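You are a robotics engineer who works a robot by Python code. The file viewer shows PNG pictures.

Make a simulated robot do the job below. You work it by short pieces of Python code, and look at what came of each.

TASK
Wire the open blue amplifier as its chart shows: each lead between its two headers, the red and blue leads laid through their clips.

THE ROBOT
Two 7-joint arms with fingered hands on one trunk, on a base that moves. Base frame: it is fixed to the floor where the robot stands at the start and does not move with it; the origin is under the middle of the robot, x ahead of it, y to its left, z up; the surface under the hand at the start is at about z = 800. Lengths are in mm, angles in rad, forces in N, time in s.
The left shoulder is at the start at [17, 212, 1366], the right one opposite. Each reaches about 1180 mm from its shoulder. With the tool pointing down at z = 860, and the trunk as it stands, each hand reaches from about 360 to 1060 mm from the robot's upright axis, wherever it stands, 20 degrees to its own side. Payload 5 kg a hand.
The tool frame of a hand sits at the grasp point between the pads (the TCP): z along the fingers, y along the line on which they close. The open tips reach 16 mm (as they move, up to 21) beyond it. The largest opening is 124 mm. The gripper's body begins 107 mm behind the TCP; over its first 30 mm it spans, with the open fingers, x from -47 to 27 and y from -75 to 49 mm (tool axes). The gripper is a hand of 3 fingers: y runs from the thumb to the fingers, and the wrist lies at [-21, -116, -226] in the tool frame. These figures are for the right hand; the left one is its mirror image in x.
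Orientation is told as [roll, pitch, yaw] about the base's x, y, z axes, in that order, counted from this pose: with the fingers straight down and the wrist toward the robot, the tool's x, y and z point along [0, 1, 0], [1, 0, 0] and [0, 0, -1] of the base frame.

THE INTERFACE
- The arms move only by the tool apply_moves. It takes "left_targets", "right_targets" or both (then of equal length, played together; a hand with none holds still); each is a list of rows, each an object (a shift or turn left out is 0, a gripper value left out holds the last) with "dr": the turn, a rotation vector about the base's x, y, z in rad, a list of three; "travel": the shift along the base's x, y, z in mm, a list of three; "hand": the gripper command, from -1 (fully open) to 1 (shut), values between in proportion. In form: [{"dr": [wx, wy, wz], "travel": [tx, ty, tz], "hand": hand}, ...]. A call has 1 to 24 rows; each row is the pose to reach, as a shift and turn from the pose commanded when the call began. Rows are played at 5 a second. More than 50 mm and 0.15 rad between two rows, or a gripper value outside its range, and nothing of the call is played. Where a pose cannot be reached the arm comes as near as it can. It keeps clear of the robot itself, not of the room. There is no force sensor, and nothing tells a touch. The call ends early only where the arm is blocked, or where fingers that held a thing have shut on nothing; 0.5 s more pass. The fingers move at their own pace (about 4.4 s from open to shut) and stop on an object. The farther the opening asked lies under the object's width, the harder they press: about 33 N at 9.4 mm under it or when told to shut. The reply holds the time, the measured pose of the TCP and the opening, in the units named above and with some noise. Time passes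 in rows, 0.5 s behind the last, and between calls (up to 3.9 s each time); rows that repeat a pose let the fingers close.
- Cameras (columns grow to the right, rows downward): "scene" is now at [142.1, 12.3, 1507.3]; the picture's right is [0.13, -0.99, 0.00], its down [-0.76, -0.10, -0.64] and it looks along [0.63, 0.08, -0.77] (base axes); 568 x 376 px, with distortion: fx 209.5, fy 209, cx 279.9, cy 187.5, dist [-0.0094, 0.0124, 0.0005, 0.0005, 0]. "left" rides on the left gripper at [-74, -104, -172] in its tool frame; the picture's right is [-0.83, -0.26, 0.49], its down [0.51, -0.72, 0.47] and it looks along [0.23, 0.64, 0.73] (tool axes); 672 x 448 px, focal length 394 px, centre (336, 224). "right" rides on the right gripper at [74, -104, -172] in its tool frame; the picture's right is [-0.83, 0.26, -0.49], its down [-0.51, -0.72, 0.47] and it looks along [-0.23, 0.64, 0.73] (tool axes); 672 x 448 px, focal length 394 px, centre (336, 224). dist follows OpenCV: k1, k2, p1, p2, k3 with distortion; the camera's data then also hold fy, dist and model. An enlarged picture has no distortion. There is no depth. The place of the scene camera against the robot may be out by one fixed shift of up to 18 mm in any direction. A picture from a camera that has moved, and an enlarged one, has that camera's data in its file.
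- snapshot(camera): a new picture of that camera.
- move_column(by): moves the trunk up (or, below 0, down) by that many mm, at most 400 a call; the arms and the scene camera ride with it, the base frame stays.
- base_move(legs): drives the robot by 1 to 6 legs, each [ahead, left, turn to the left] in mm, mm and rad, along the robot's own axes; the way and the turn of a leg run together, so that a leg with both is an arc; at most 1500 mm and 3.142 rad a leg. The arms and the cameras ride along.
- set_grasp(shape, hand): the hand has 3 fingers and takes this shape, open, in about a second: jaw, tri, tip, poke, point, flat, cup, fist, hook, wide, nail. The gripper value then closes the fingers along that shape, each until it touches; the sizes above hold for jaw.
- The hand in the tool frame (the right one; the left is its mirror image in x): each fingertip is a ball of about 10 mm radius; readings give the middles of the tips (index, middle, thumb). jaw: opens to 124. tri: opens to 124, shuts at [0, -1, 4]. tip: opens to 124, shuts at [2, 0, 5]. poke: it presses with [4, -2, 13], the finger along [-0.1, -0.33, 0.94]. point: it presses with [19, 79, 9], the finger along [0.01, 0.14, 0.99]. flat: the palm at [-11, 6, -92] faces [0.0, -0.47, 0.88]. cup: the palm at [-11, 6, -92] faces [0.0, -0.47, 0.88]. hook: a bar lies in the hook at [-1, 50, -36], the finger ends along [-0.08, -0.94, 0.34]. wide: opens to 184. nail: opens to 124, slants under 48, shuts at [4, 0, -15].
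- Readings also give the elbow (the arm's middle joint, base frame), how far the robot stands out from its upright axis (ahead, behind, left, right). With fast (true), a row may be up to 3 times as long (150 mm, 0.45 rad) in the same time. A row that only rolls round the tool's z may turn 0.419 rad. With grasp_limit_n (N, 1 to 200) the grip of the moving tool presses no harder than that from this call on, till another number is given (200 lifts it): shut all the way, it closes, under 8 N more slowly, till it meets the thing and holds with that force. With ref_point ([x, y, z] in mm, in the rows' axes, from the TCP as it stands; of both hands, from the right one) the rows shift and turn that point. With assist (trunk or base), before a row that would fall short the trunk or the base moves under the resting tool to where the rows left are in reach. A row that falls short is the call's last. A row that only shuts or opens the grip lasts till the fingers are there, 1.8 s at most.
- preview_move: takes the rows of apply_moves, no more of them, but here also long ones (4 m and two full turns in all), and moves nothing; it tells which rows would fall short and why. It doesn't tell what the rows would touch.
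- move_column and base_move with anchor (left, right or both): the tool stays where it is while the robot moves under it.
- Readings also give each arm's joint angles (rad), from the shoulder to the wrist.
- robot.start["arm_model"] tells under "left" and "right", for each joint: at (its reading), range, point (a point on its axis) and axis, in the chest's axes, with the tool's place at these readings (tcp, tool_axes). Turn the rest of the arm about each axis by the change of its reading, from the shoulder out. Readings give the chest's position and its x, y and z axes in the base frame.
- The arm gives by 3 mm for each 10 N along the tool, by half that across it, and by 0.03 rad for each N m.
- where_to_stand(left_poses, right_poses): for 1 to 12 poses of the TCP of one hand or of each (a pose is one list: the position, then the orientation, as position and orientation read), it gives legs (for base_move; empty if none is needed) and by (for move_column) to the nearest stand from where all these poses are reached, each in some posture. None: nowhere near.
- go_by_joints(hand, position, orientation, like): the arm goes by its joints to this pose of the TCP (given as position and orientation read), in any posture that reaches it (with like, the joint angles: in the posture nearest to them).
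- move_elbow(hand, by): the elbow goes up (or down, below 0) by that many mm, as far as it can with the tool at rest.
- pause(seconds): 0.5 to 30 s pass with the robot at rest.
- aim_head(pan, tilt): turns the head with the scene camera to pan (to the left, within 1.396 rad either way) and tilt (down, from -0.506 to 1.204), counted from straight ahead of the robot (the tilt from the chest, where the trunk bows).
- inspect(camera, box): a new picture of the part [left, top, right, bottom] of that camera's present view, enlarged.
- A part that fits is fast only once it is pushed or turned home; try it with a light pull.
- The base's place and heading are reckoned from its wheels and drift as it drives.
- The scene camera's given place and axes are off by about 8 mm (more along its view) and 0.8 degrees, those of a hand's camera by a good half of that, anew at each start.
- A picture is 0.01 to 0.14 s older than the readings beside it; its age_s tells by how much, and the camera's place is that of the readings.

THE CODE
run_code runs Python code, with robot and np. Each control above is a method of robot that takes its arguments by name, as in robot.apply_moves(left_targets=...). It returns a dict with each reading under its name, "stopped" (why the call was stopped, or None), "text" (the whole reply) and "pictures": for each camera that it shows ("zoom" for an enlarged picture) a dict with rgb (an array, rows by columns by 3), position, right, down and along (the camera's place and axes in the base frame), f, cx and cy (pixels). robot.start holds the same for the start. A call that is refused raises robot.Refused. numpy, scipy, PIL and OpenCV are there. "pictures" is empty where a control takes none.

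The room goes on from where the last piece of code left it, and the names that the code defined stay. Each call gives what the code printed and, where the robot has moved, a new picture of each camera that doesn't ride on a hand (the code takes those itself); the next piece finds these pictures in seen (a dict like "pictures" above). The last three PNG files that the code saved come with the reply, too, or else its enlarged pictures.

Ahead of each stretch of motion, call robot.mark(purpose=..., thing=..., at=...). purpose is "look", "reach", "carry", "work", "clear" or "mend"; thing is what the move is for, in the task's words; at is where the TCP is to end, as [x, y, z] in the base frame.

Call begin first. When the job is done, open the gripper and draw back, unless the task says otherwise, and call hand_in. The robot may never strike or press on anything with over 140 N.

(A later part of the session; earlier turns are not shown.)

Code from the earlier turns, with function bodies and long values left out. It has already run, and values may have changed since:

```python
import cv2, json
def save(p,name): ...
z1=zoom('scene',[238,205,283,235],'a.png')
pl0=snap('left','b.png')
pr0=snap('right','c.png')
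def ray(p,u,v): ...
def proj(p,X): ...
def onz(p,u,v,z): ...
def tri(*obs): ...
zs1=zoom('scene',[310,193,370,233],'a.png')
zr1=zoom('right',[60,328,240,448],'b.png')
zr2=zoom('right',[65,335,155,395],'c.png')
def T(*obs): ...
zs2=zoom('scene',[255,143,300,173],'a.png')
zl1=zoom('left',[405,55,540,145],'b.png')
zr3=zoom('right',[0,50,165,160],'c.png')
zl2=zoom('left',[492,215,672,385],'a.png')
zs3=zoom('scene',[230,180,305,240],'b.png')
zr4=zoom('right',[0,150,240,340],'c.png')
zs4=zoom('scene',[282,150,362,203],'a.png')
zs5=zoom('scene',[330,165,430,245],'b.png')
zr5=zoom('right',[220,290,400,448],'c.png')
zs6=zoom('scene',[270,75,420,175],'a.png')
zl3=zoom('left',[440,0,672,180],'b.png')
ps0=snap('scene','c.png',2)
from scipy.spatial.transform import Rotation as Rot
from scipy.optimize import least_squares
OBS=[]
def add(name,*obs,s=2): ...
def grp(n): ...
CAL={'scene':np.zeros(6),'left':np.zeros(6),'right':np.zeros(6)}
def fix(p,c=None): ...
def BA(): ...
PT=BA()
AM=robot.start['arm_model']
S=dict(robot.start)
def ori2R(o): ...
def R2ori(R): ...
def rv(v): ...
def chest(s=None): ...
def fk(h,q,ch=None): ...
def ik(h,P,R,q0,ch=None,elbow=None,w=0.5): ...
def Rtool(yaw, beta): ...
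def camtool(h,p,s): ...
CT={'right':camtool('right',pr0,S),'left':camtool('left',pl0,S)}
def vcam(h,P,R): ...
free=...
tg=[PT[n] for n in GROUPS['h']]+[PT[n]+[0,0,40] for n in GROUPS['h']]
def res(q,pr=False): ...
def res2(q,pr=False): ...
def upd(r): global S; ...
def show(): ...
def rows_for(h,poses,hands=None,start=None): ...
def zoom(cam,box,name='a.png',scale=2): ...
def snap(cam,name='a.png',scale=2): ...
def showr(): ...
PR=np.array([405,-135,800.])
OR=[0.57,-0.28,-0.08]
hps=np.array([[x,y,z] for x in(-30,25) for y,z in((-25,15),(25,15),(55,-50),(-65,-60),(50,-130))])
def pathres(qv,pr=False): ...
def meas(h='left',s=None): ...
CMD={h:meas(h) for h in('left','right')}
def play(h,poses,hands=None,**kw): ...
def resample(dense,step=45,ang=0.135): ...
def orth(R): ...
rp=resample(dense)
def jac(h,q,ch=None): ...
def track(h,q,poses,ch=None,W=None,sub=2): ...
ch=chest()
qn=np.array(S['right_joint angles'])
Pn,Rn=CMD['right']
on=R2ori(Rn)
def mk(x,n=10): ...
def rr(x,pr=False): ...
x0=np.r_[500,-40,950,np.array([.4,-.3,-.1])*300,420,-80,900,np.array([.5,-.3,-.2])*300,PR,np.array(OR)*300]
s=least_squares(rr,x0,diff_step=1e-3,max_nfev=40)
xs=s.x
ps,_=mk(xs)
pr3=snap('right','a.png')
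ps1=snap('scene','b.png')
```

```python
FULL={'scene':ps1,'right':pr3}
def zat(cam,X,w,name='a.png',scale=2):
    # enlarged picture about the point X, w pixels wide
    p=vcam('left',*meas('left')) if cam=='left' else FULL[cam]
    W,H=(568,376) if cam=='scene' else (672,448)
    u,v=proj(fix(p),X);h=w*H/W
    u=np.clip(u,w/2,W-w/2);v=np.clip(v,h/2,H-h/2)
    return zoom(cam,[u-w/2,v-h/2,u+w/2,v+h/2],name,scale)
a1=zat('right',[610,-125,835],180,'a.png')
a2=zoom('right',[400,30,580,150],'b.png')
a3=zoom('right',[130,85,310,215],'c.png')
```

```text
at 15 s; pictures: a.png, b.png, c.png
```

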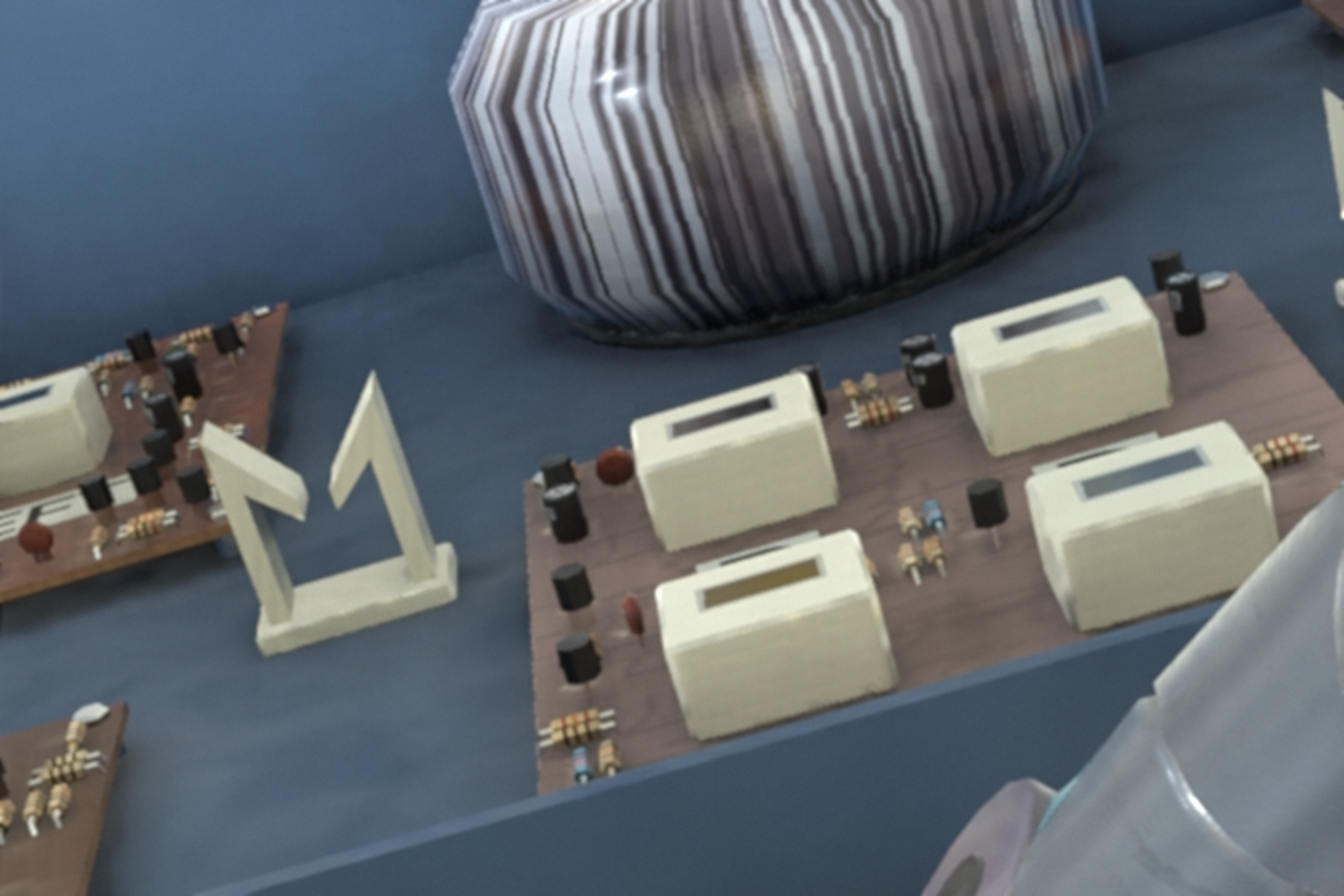

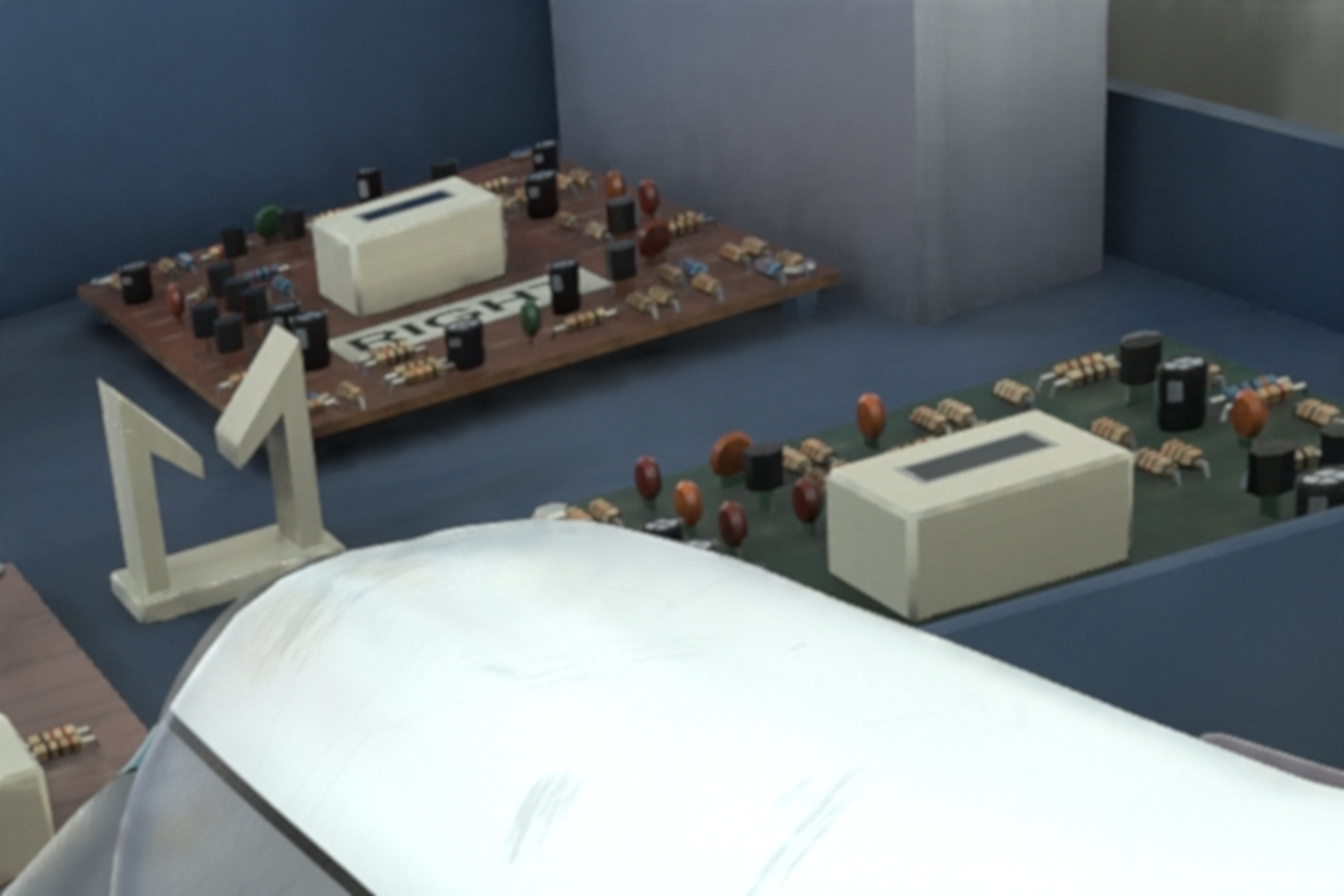

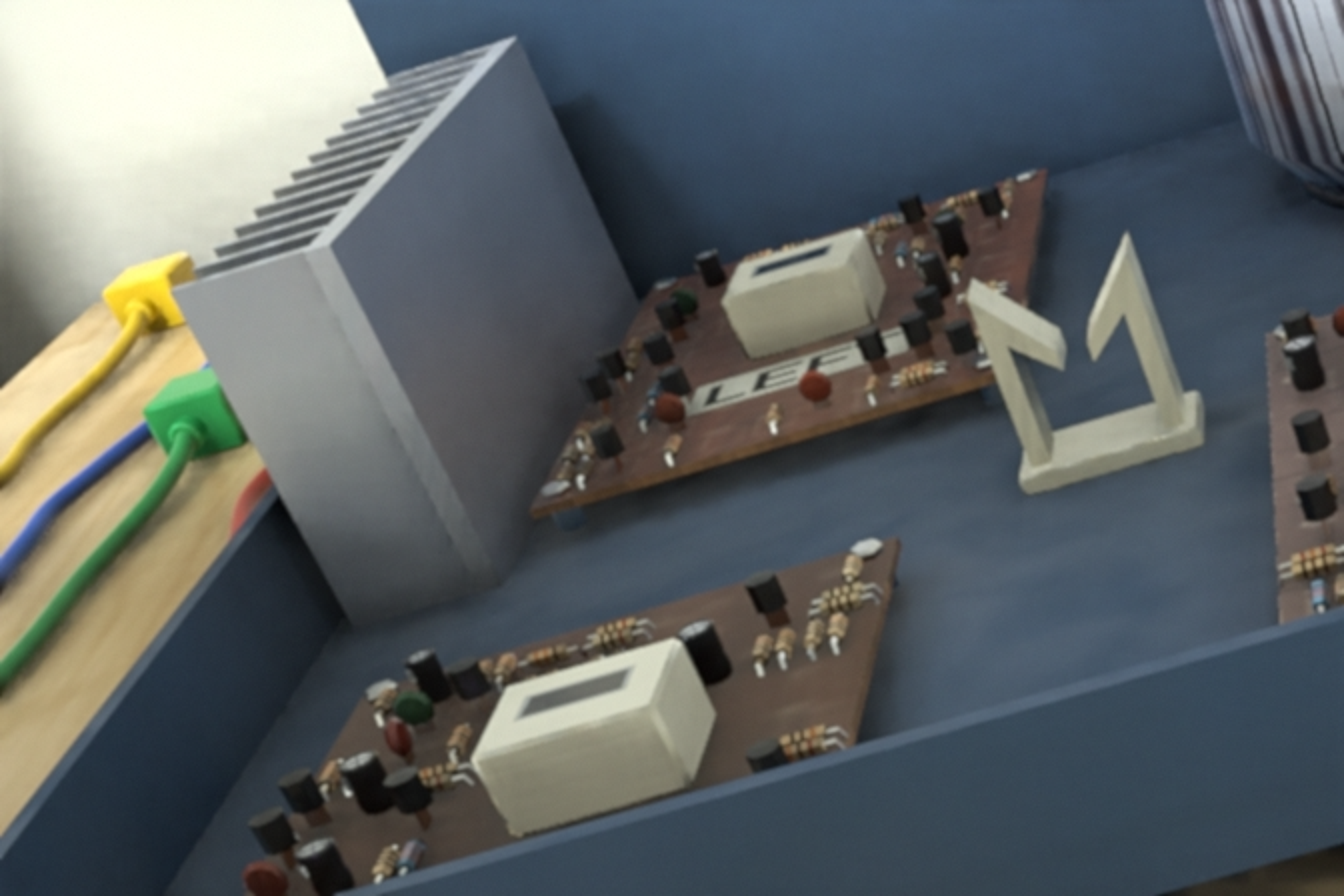

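```python
b1=zat('scene',[650,-70,835],96,'a.png')
b2=zat('scene',[660,-230,835],90,'b.png')
b3=zat('scene',[890,130,820],66,'c.png')
```

```text
at 15 s; pictures: a.png, b.png, c.png
```

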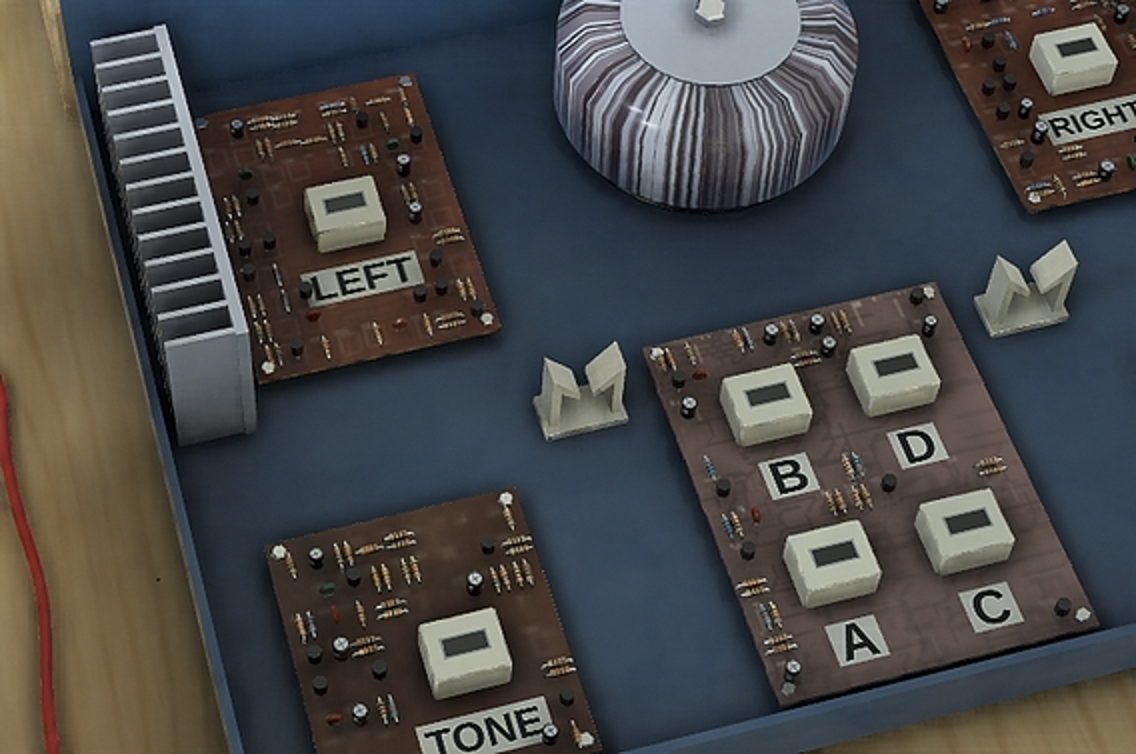

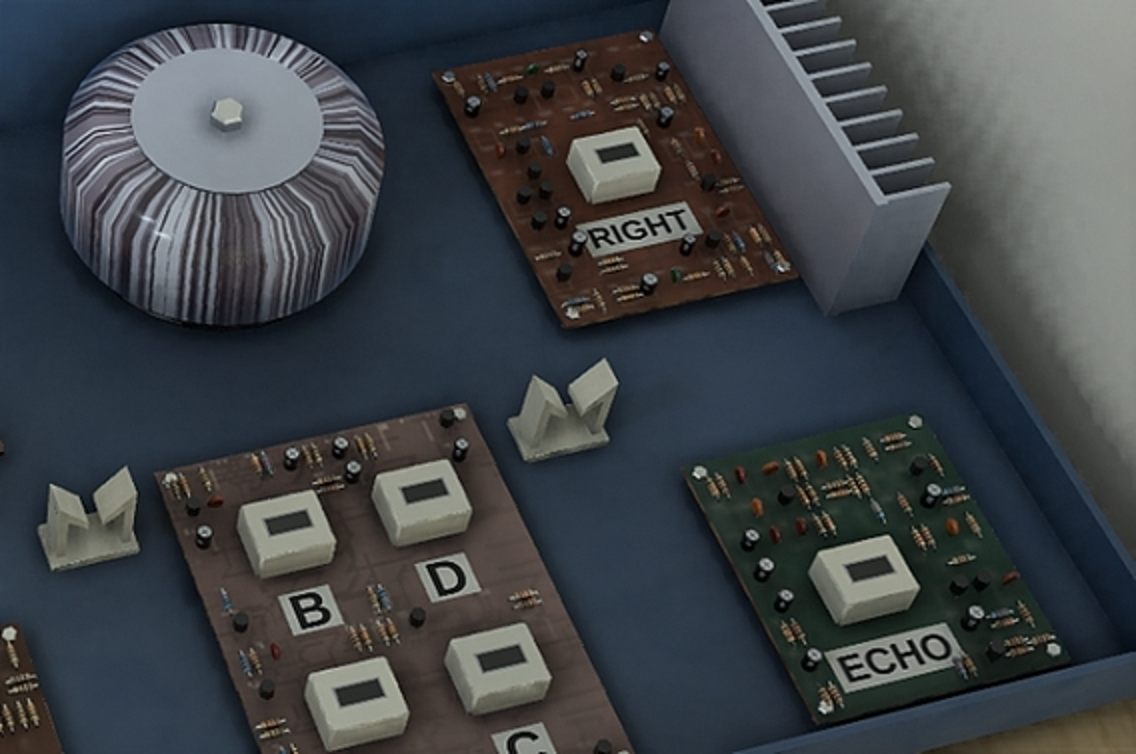

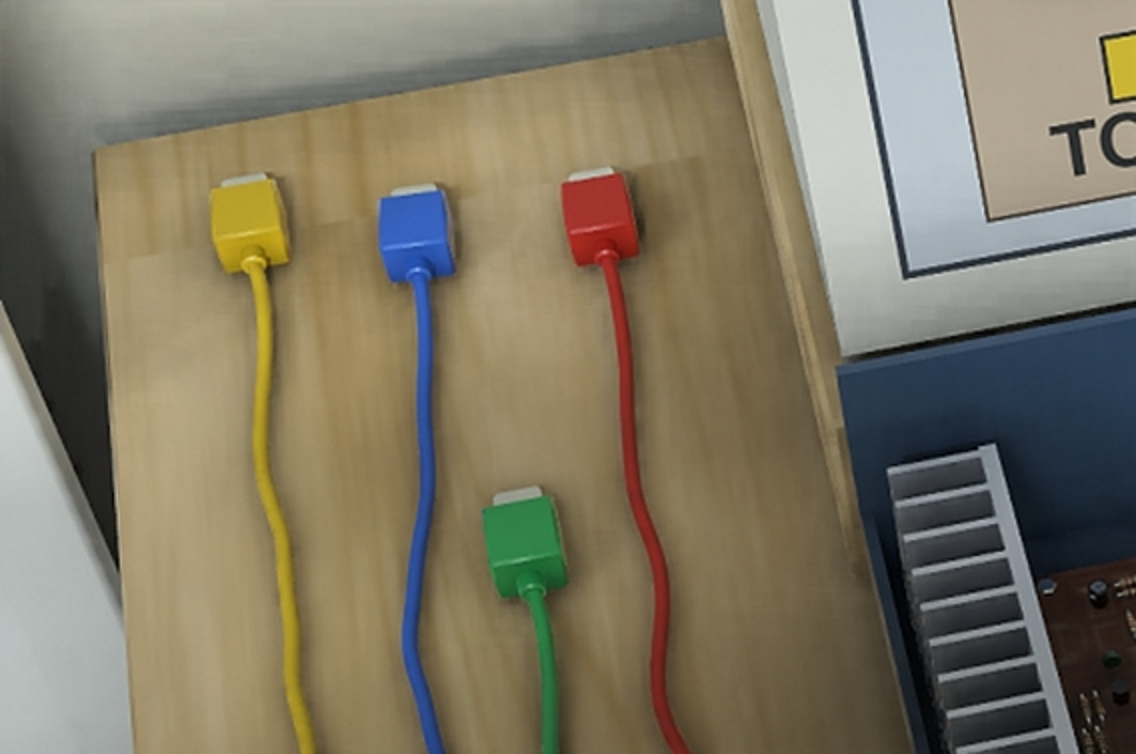

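```python
for p in(pr3,a1,a2,a3,ps1,b1,b2): print(p['position'],(p['along']*100))
add('hA',(a1,761,583),(b1,836,554),(b2,360,693));add('hB',(a1,722,417),(b1,768.5,394.5),(b2,288,524));add('hC',(a1,1141,473),(b1,969,521),(b2,502,659));add('hD',(a1,1051,319),(b1,897,365),(b2,424.5,492))
add('hLEFT',(a3,791,261),(b1,345.5,203.5));add('hTONE',(a3,575,694),(b1,465,643));add('hRIGHT',(a2,406,206),(b2,617,153),(b1,1076,47));add('hECHO',(a2,976,456),(b2,869,569))
add('b_mFL',(a1,524,480),(b1,641,349),(b2,153,473));add('b_mFR',(a1,1234,271),(b1,936,281),(b2,467,403))
add('b_lFR',(a3,1047,169),(b1,414,72));add('b_lNL',(a3,530,509),(b1,258,381));add('b_lNR',(b1,502,329))
add('b_rFL',(a2,78,289),(b2,432,72));add('b_rNL',(b2,565,327));add('b_rNR',(a2,839,271),(b2,799,275))
add('b_tFR',(a3,901,537),(b1,514,487))
add('cL_tl',(a1,206,422),(b1,544,356),(b2,50,482));add('cL_tr',(a1,373,370),(b1,615,340),(b2,127,464));add('cR_tl',(a2,98,379),(b2,534,373));add('cR_tr',(a2,276,325),(b2,605,357))
add('sink_fr',(a3,516,37),(b1,164,25),(b3,995,444));add('sink_fl',(b1,91,41),(b3,887,467));add('sink_nr',(a3,331,245),(b1,249,331));add('sink_nl',(a3,173,290),(b1,163,346))
add('bolt',(b2,228,110));add('backwall_l',(b3,836,368));add('chart_bl',(b3,906,277));add('chart_tone',(b3,988,220))
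add('pYf_nl',(b3,215,239));add('pYf_nr',(b3,283,229));add('pYf_fl',(b3,210,188));add('pYf_fr',(b3,276,178))
add('pBf_nl',(b3,383,251));add('pBf_nr',(b3,451,243));add('pBf_fl',(b3,379,198));add('pBf_fr',(b3,445,190))
add('pRf_nl',(b3,569,236));add('pRf_nr',(b3,636,225));add('pRf_fl',(b3,560,184));add('pRf_fr',(b3,625,173))
add('pGf_nl',(b3,491,572));add('pGf_nr',(b3,563,560));add('pGf_fl',(b3,482,507));add('pGf_fr',(b3,553,495))
OLD={id(p) for p in (z1,zs1,zs2,zs3,zs4,zs5,zs6,ps0,zr1,zr2,zr3,zr4,zr5,pr0,zl1,zl2,zl3,pl0)}
def st(p): return (p['cam'],0 if id(p) in OLD else p['S']['t'])
STC={}
def BA(verbose=True):
    names=sorted({o[0] for o in OBS});G=['h','b','p','t','c'];g0={'h':832,'b':820,'p':817,'t':803,'c':844}
    X0=[]
    for n in names:
        ob=[(fix(o[1]),o[2],o[3]) for o in OBS if o[0]==n]
        X0.append(PT[n] if n in PT else tri(*ob)[0] if len(ob)>1 else onz(*ob[0],g0[grp(n)]))
    cams=['scene','left','right'];sts=sorted({st(o[1]) for o in OBS});ns=len(sts)
    pics={id(o[1]):o[1] for o in OBS};idx={n:i for i,n in enumerate(names)}
    D={k:(np.array([idx[o[0]] for o in OBS if id(o[1])==k]),np.array([o[2:] for o in OBS if id(o[1])==k])) for k in pics}
    gi=np.array([idx[n] for n in names if grp(n)]);gg=np.array([G.index(grp(n)) for n in names if grp(n)])
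    x0=np.r_[np.zeros(18),[g0[g] for g in G],np.zeros(3+6*ns),np.ravel(X0)];sc=np.array([1,1,1,.001,.001,.001])
    def res(x):
        cal={c:x[6*i:6*i+6]*sc for i,c in enumerate(cams)};so=x[26:26+6*ns].reshape(-1,6)
        X=x[26+6*ns:].reshape(-1,3);Xo=X@rv([0,0,x[25]/1000]).T+[x[23],x[24],0];r=[]
        for k,p in pics.items():
            q=fix(p,cal[p['cam']]+so[sts.index(st(p))]*sc);i,uv=D[k]
            r.append((proj(q,(Xo if k in OLD else X)[i]).T-uv).ravel())
        r.append((X[gi,2]-x[18:23][gg])/0.2)
        r+=[x[:3]/10,x[3:6]/10,x[6:9]/3,x[9:12]/6,x[12:15]/3,x[15:18]/6,x[23:25]/3,x[25:26]/4,(so/np.array([.4,.4,.4,1,1,1])).ravel()]
        for f in EXTRA: r.append(f(cal,{n:X[i] for n,i in idx.items()},dict(zip(G,x[18:23]))))
        return np.concatenate(r)
    s=least_squares(res,x0,loss='soft_l1',f_scale=2);x=s.x
    for i,c in enumerate(cams): CAL[c]=x[6*i:6*i+6]*sc;print(c,x[6*i:6*i+6])
    for i,k in enumerate(sts):
        STC[k]=x[26+6*i:32+6*i]*sc
        if verbose: print(k,STC[k]/sc)
    print(dict(zip(G,x[18:23].round(1).tolist())),'odo',x[23:26],'rms',np.sqrt(np.mean(s.fun**2)),np.abs(s.fun).max())
    return dict(zip(names,x[26+6*ns:].reshape(-1,3)))
EXTRA=[]
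PT=BA()
for n,v in PT.items():
    if n[0]!='p': print(n,v.round(1))
def plug0(k):
    c={s:PT[f'p{k}_{s}'] for s in('nl','nr','fl','fr')};a=(c['fl']+c['fr']-c['nl']-c['nr'])/2;b=(c['fl']+c['nl']-c['fr']-c['nr'])/2
    return sum(c.values())/4,np.degrees((np.arctan2(a[1],a[0])+np.arctan2(-b[0],b[1]))/2).round(1),np.linalg.norm(a).round(1),np.linalg.norm(b).round(1)
for k in('Rf','Rn','Bf','Bn','Yf','Yn','Gf','Gn'): print(k,*plug0(k))
```

```text
[ 259.4 -146.2  951.5] [ 84.24   9.4  -53.05]
[ 259.4 -146.2  951.5] [ 84.24   9.4  -53.05]
[ 259.4 -146.2  951.5] [ 84.24   9.4  -53.05]
[ 259.4 -146.2  951.5] [ 84.24   9.4  -53.05]
[ 243.    75.6 1503.7] [ 58.62 -14.75 -79.66]
[ 243.    75.6 1503.7] [ 58.62 -14.75 -79.66]
[ 243.    75.6 1503.7] [ 58.62 -14.75 -79.66]
scene [  2.02   6.22  -4.87   7.05 -12.28 -14.59]
left [ 2.17  1.34  6.03 -8.41  3.25 -5.27]
right [ 4.23  1.44 -2.39  1.78 -8.23  3.81]
('left', 0) [ 0.04  0.02  0.08 -0.19  0.09 -0.13]
('right', 0) [ 0.08  0.02 -0.15 -0.15 -0.41  0.06]
('right', 14.8) [-0.02  0.    0.11  0.2   0.21  0.04]
('scene', 0) [-0.04  0.02  0.08 -0.65  0.36 -0.44]
('scene', 14.8) [ 0.04 -0.01 -0.09  0.73 -0.47  0.32]
{'h': 828.0, 'b': 815.6, 'p': 811.8, 't': 797.6, 'c': 839.5} odo [ 2.24 -0.14 -1.7 ] rms 0.5774479954133805 3.855921696617088
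b_lFL [795.   29.2 815.6]
b_lFR [797.7 -53.6 815.6]
b_lNL [679.2  25.6 815.6]
b_lNR [681.8 -57.5 815.6]
b_mFL [ 663.9 -100.9  815.6]
b_mFR [ 667.2 -205.1  815.6]
b_rFL [ 803.8 -243.6  815.5]
b_rFR [ 806.5 -326.6  815.6]
b_rNL [ 688.2 -247.1  815.6]
b_rNR [ 691.  -330.1  815.6]
b_tFR [621.9 -46.6 815.5]
backwall_l [812.7  66.7 882.9]
bolt [ 759.8 -149.8  867.5]
cL_tl [652.5 -63.4 839.5]
cL_tr [653.6 -87.3 839.6]
cLbase_nl [639.6 -61.8 811.7]
cLbase_nr [640.2 -89.5 812.5]
cR_tl [ 657.5 -219.2  839.5]
cR_tr [ 658.8 -243.4  839.5]
chart_LEFT [ 938.5  -21.2 1032.3]
chart_LEFTtr [ 961.5  -56.4 1075.6]
chart_bl [843.4  46.  877.8]
chart_main [853.  -98.9 886.5]
chart_tone [848.9  24.5 886.3]
chart_tone_r [851.4 -48.6 886.1]
hA [ 569.7 -134.2  828. ]
hB [ 629.8 -132.1  827.9]
hC [ 571.1 -178.1  828. ]
hD [ 631.1 -176.2  828. ]
hECHO [ 574.9 -296.   828. ]
hLEFT [736.1 -15.5 828. ]
hRIGHT [ 744.7 -285.5  828. ]
hTONE [566.  -16.  827.9]
lipLf [652.7 -73.  828.8]
lipLn [642.8 -73.  827.9]
lipRf [653.  -77.5 828.5]
lipRn [642.9 -78.1 827.8]
sink_fl [792.5  59.4 868.1]
sink_fr [794.3  33.5 867.9]
sink_nl [666.1  55.5 867.5]
sink_nr [665.1  29.1 867.4]
t_spot [655.1 214.  797.6]
Rf [953.95 120.6  811.77] 1.9 19.3 17.2
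Rn [536.37 109.04 811.78] 2.6 19.0 17.9
Bf [958.76 169.4  811.77] -1.4 19.5 17.3
Bn [541.73 186.2  811.78] -1.6 18.9 17.6
Yf [973.19 213.45 811.8 ] 1.6 18.9 17.4
Yn [675.78 204.85 811.79] 1.4 19.0 16.9
Gf [842.47 150.23 811.76] 1.9 19.5 17.1
Gn [545.04 142.41 811.78] 2.8 18.8 17.7
at 15 s; pictures: none, as the robot has not moved
```

```python
robot.mark(purpose='reach',thing='far plug of the red lead',at=[954,121,810])
r=upd(robot.set_grasp(shape='tip',hand='left'));print(r['text'])
pl1=snap('left','a.png');zoom('scene',[0,110,150,215],'b.png')
```

```text
t: 15.7
left_position: [679.3, 455.0, 1094.5]
left_orientation: [0.0, 0.0, 0.004]
left_width: 116.5
left_shape: tip
left_fingertips: [[0.0, 71.3, 3.5], [13.2, -3.1, -50.2], [-0.6, -72.1, 2.0]]
left_joint angles: [0.513, 1.002, -0.171, 2.224, 0.831, -1.534, 0.625]
left_elbow: [241.4, 709.2, 1129.0]
right_position: [413.9, -120.5, 804.6]
right_orientation: [0.858, -0.175, -0.384]
right_width: 13.3
right_shape: jaw
right_fingertips: [[7.9, 15.7, 3.8], [-15.2, 16.4, 3.8], [0.0, -16.9, 4.0]]
right_joint angles: [-0.709, 0.367, 0.101, 2.206, 1.119, -0.25, 0.089]
right_elbow: [-199.2, -286.4, 1057.9]
trunk travel left (down, up): [-549.0, 14.0]
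robot x, y, heading: [106.0, 97.2, 0.003]
stands out: [657.0, 392.0, 709.0, 476.0]
chest position: [102.8, 98.7, 1368.5]
chest axes: [[0.9842, 0.0033, -0.1769], [-0.0034, 1.0, -0.0001], [0.1769, 0.0007, 0.9842]]
head pan, tilt: [-0.25, 0.922]
at 17 s; pictures: scene, a.png, b.png
```

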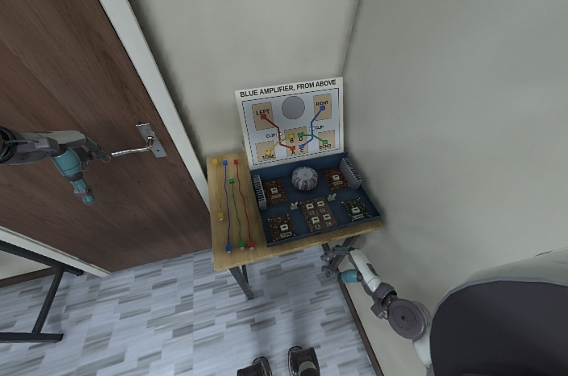

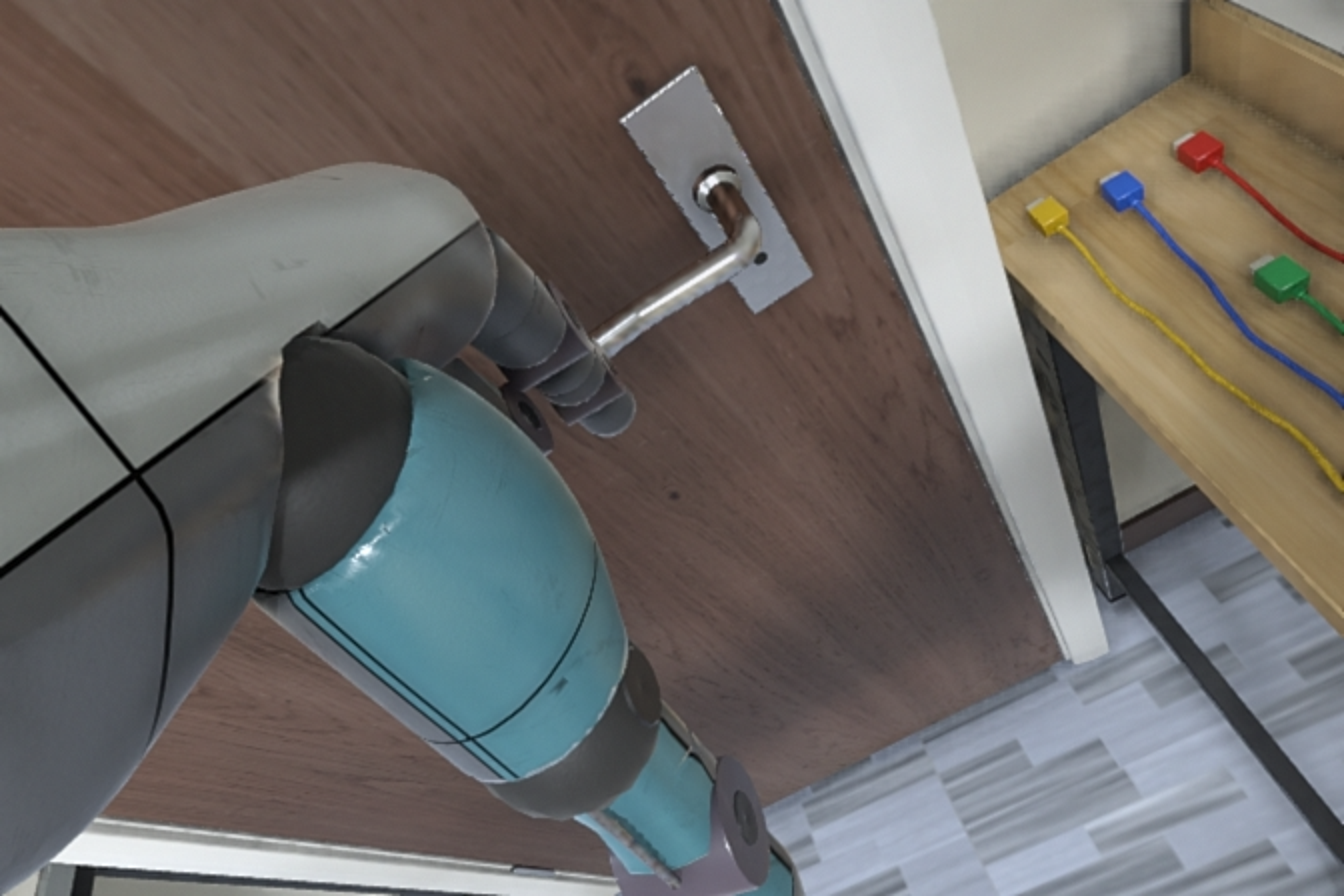

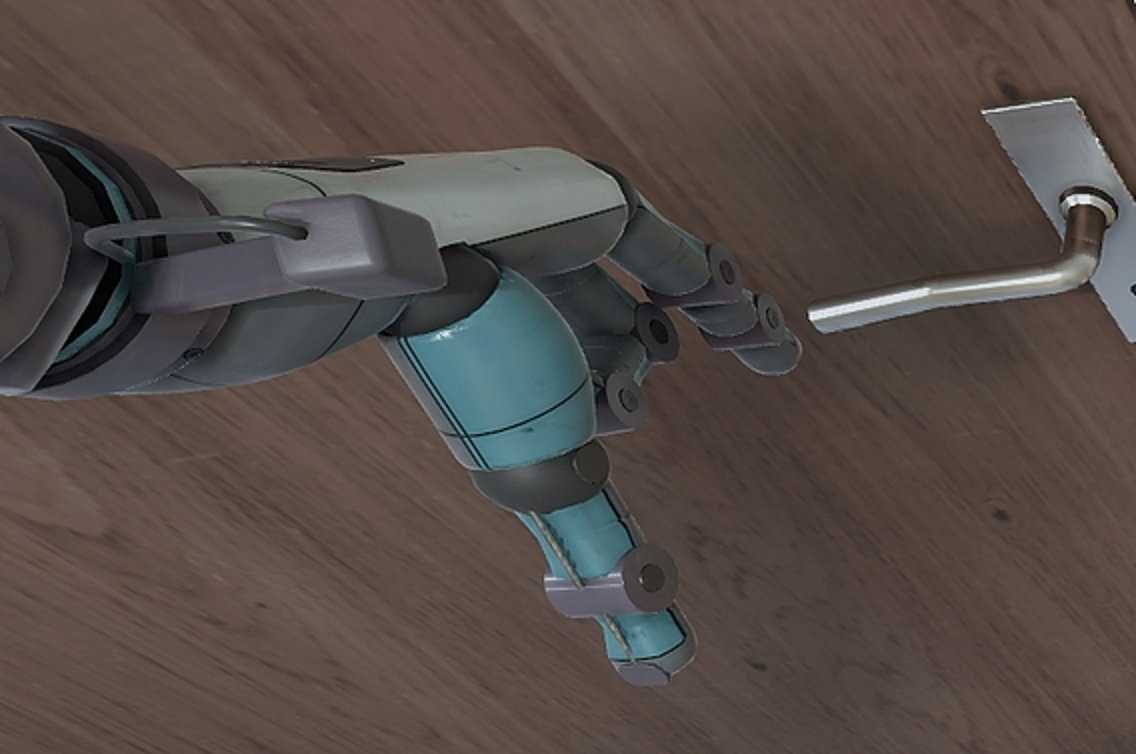

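```python
def tool_plane(h,p,u,v,x):
    o,dd=ray(fix(p),u/2,v/2);P,R=meas(h,p['S']);o=R.T@(o-P);dd=R.T@dd
    return o+dd*(x-o[0])/dd[0]
FULL={'scene':snap('scene'),'right':snap('right')}
c1=zat('scene',meas('right')[0]+meas('right')[1]@[0,0,-60],90,'a.png')
c2=zoom('right',[250,130,520,380],'b.png')
c3=zoom('left',[500,55,672,170],'c.png')
for n,u,v,x in[('PIP',730,385,20),('DIP',675,470,19),('tip',668,540,8),('thumb IP',652,645,13)]: print(n,tool_plane('right',pr3,u,v,x))
```

```text
PIP [ 20.    39.24 -38.97]
DIP [ 19.    24.02 -16.  ]
tip [ 8.   15.92  2.53]
thumb IP [ 13.   -29.18 -23.91]
at 20 s; pictures: a.png, b.png, c.png
```

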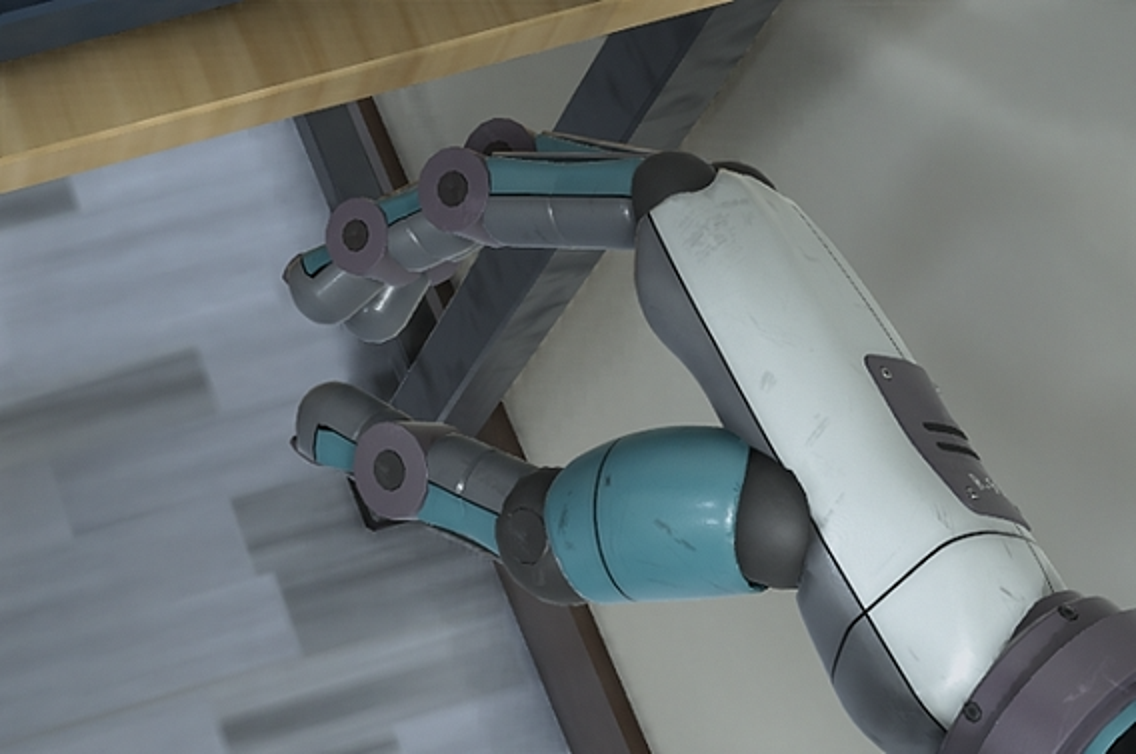

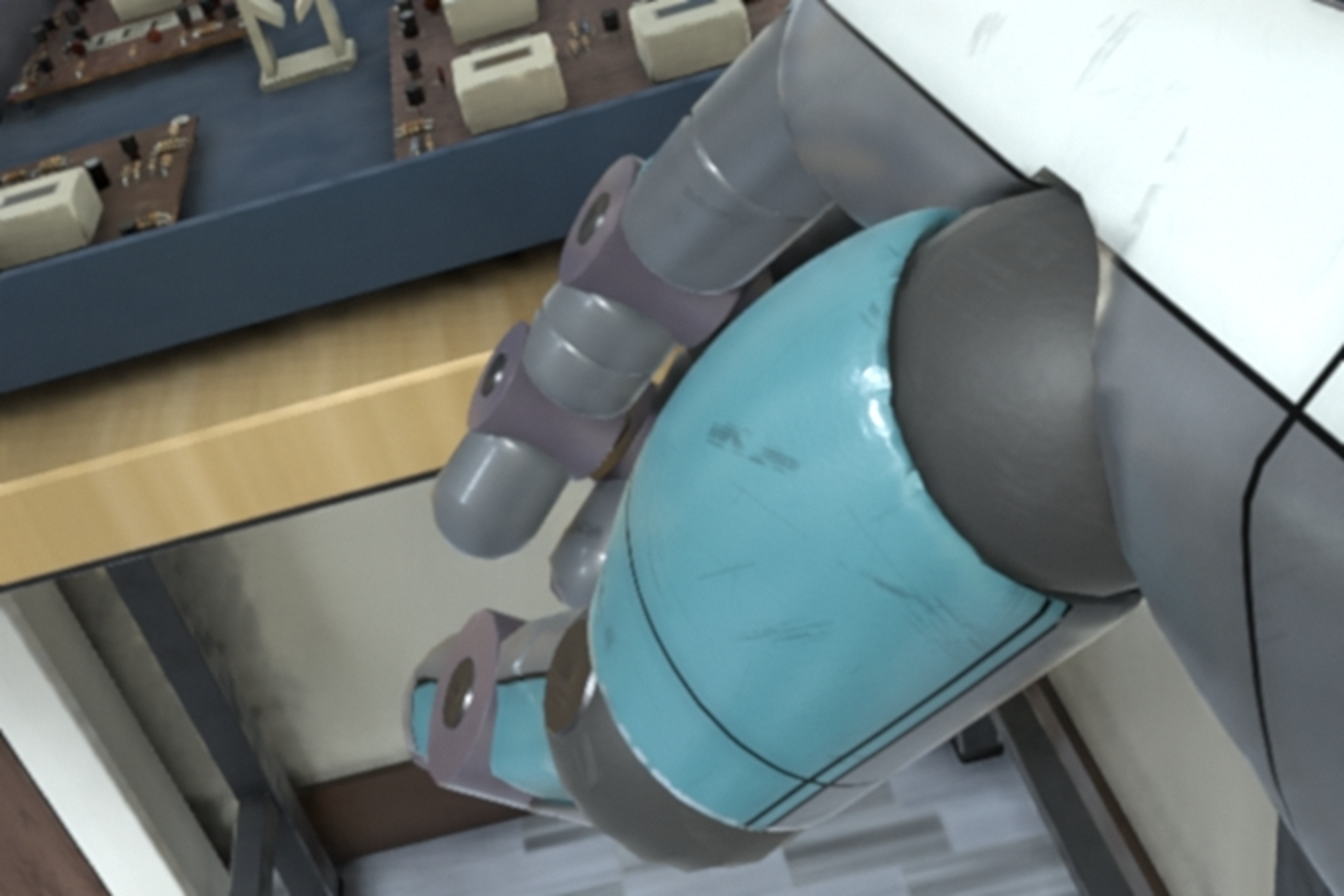

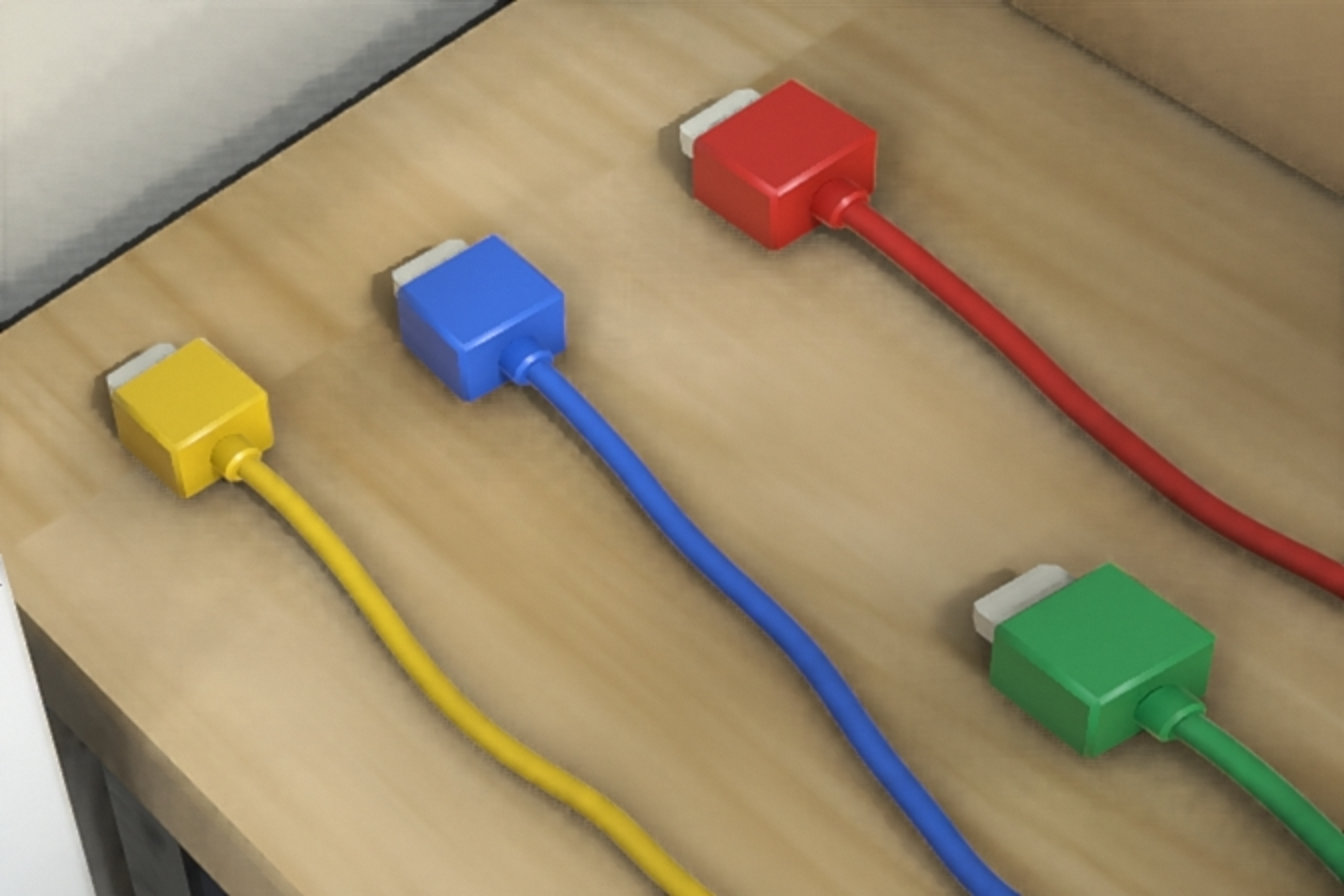

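```python
add('pYf_nl',(c3,177,448));add('pYf_nr',(c3,268,390));add('pYf_fl',(c3,111,391));add('pYf_fr',(c3,202,337))
add('pBf_nl',(c3,464,349));add('pBf_nr',(c3,564,291));add('pBf_fl',(c3,397,291));add('pBf_fr',(c3,495,235))
add('pRf_nl',(c3,776,195));add('pRf_nr',(c3,877,131));add('pRf_fl',(c3,693,140));add('pRf_fr',(c3,792,79))
add('pGf_nl',(c3,1096,705));add('pGf_nr',(c3,1215,634));add('pGf_fl',(c3,994,629));add('pGf_fr',(c3,1110,562))
TIPOBS=[('left',pl1,np.array([0.0,71.3,3.5]),np.array([607,408])/2),('right',c2,np.array([7.9,15.7,3.8]),np.array([489,501])/2)]
def tipres(cal,X,g):
    r=[]
    for h,p,t,uv in TIPOBS:
        c,A=CT[h];q=dict(position=c,right=A[:,0],down=A[:,1],along=A[:,2],f=p['f'],cx=p['cx'],cy=p['cy'])
        r+=list((proj(fix(q,cal[h]),t)-uv)/p['f']*220/0.5)
    return np.array(r)
EXTRA=[tipres]
PT=BA();print(tipres(CAL,None,None))
for k in('Rf','Rn','Bf','Bn','Yf','Yn','Gf','Gn'): print(k,*plug0(k))
ZT=PT['pRf_nl'][2]-14
def TF(*obs): return tri(*[(fix(p),u/2,v/2) for p,u,v in obs])
def Z(p,u,v,z): return onz(fix(p),u/2,v/2,z)
print('riser base',Z(c3,1012,5,ZT),Z(c3,1344,198,ZT),Z(b3,725,38,ZT),Z(b3,858,580,ZT))
print('amp corner top',TF((zs3,758,575),(pr3,200,473)),'bottom',TF((zs3,757,620),(pr3,235,523)))
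print('plug bottom',TF((c3,1089,757),(zs2,405,644)),TF((c3,774,250),(b3,575,266)))
print('tongue',TF((z1,258,440),(zl2,1250,800)),TF((z1,327,448),(zl2,1322,768)),TF((z1,264,390),(zl2,1221,762)),TF((z1,343,399),(zl2,1295,735)))
print('floor',TF((a3,352,628),(b1,179,446)),TF((a3,1026,495),(b1,546,441)))
for n,u,v,x in[('midPIP',527,415,3)]: print(n,tool_plane('left',pl1,u,v,x))
```

```text
scene [  0.02   8.41  -9.08   6.59 -11.89 -12.79]
left [-0.37  4.07  3.22 -9.56  3.18 -2.7 ]
right [ 2.23  3.94 -6.08  1.78 -7.36  5.25]
('left', 0) [ 0.33 -0.09  0.    0.21  0.89 -0.23]
('left', 15.7) [-0.11  0.11  0.06 -0.38 -0.41  0.17]
('right', 0) [ 0.06 -0.18 -0.25  0.06 -0.66  0.27]
('right', 14.8) [ 0.01  0.04  0.19  0.27  0.5  -0.13]
('scene', 0) [-0.22  0.    0.05 -0.55 -0.32 -0.53]
('scene', 14.8) [ 0.22  0.01 -0.06  0.63  0.22  0.41]
{'h': 827.9, 'b': 815.5, 'p': 811.7, 't': 797.4, 'c': 839.5} odo [ 1.53 -0.64 -1.06] rms 0.5935609770326118 4.199156019978432
[-0.79  0.12 -0.08  0.67]
Rf [951.8  122.28 811.71] 2.0 19.3 17.2
Rn [533.33 111.46 811.72] 2.5 19.1 18.0
Bf [956.83 171.22 811.69] -1.4 19.4 17.3
Bn [538.86 188.86 811.72] -1.7 19.0 17.7
Yf [971.36 215.29 811.77] 1.7 19.1 17.4
Yn [673.37 207.32 811.72] 1.3 19.0 17.0
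Gf [840.21 152.2  811.7 ] 1.9 19.3 17.2
Gn [542.1  144.91 811.72] 2.7 18.8 17.7
riser base [962.71  75.5  797.8 ] [895.39  73.39 797.8 ] [1023.7    80.83  797.8 ] [815.46  72.65 797.8 ]
amp corner top (array([512.02,  58.55, 832.05]), [1.2, 1.2]) bottom (array([510.85,  58.36, 807.5 ]), [1.1, 1.1])
plug bottom (array([831.58, 158.99, 798.37]), [0.8, 0.8]) (array([939.72, 131.56, 801.38]), [0.6, 0.6])
tongue (array([524.83, 194.14, 802.61]), [0.0, 0.0]) (array([524.65, 182.65, 803.97]), [0.5, 0.5]) (array([531.22, 194.52, 806.51]), [0.2, 0.2]) (array([531.04, 182.31, 806.55]), [0.7, 0.7])
floor (array([661.42,  58.02, 809.93]), [0.1, 0.1]) (array([636.04, -59.56, 809.85]), [0.4, 0.4])
midPIP [  3.    37.9  -43.55]
at 20 s; pictures: none, as the robot has not moved
```

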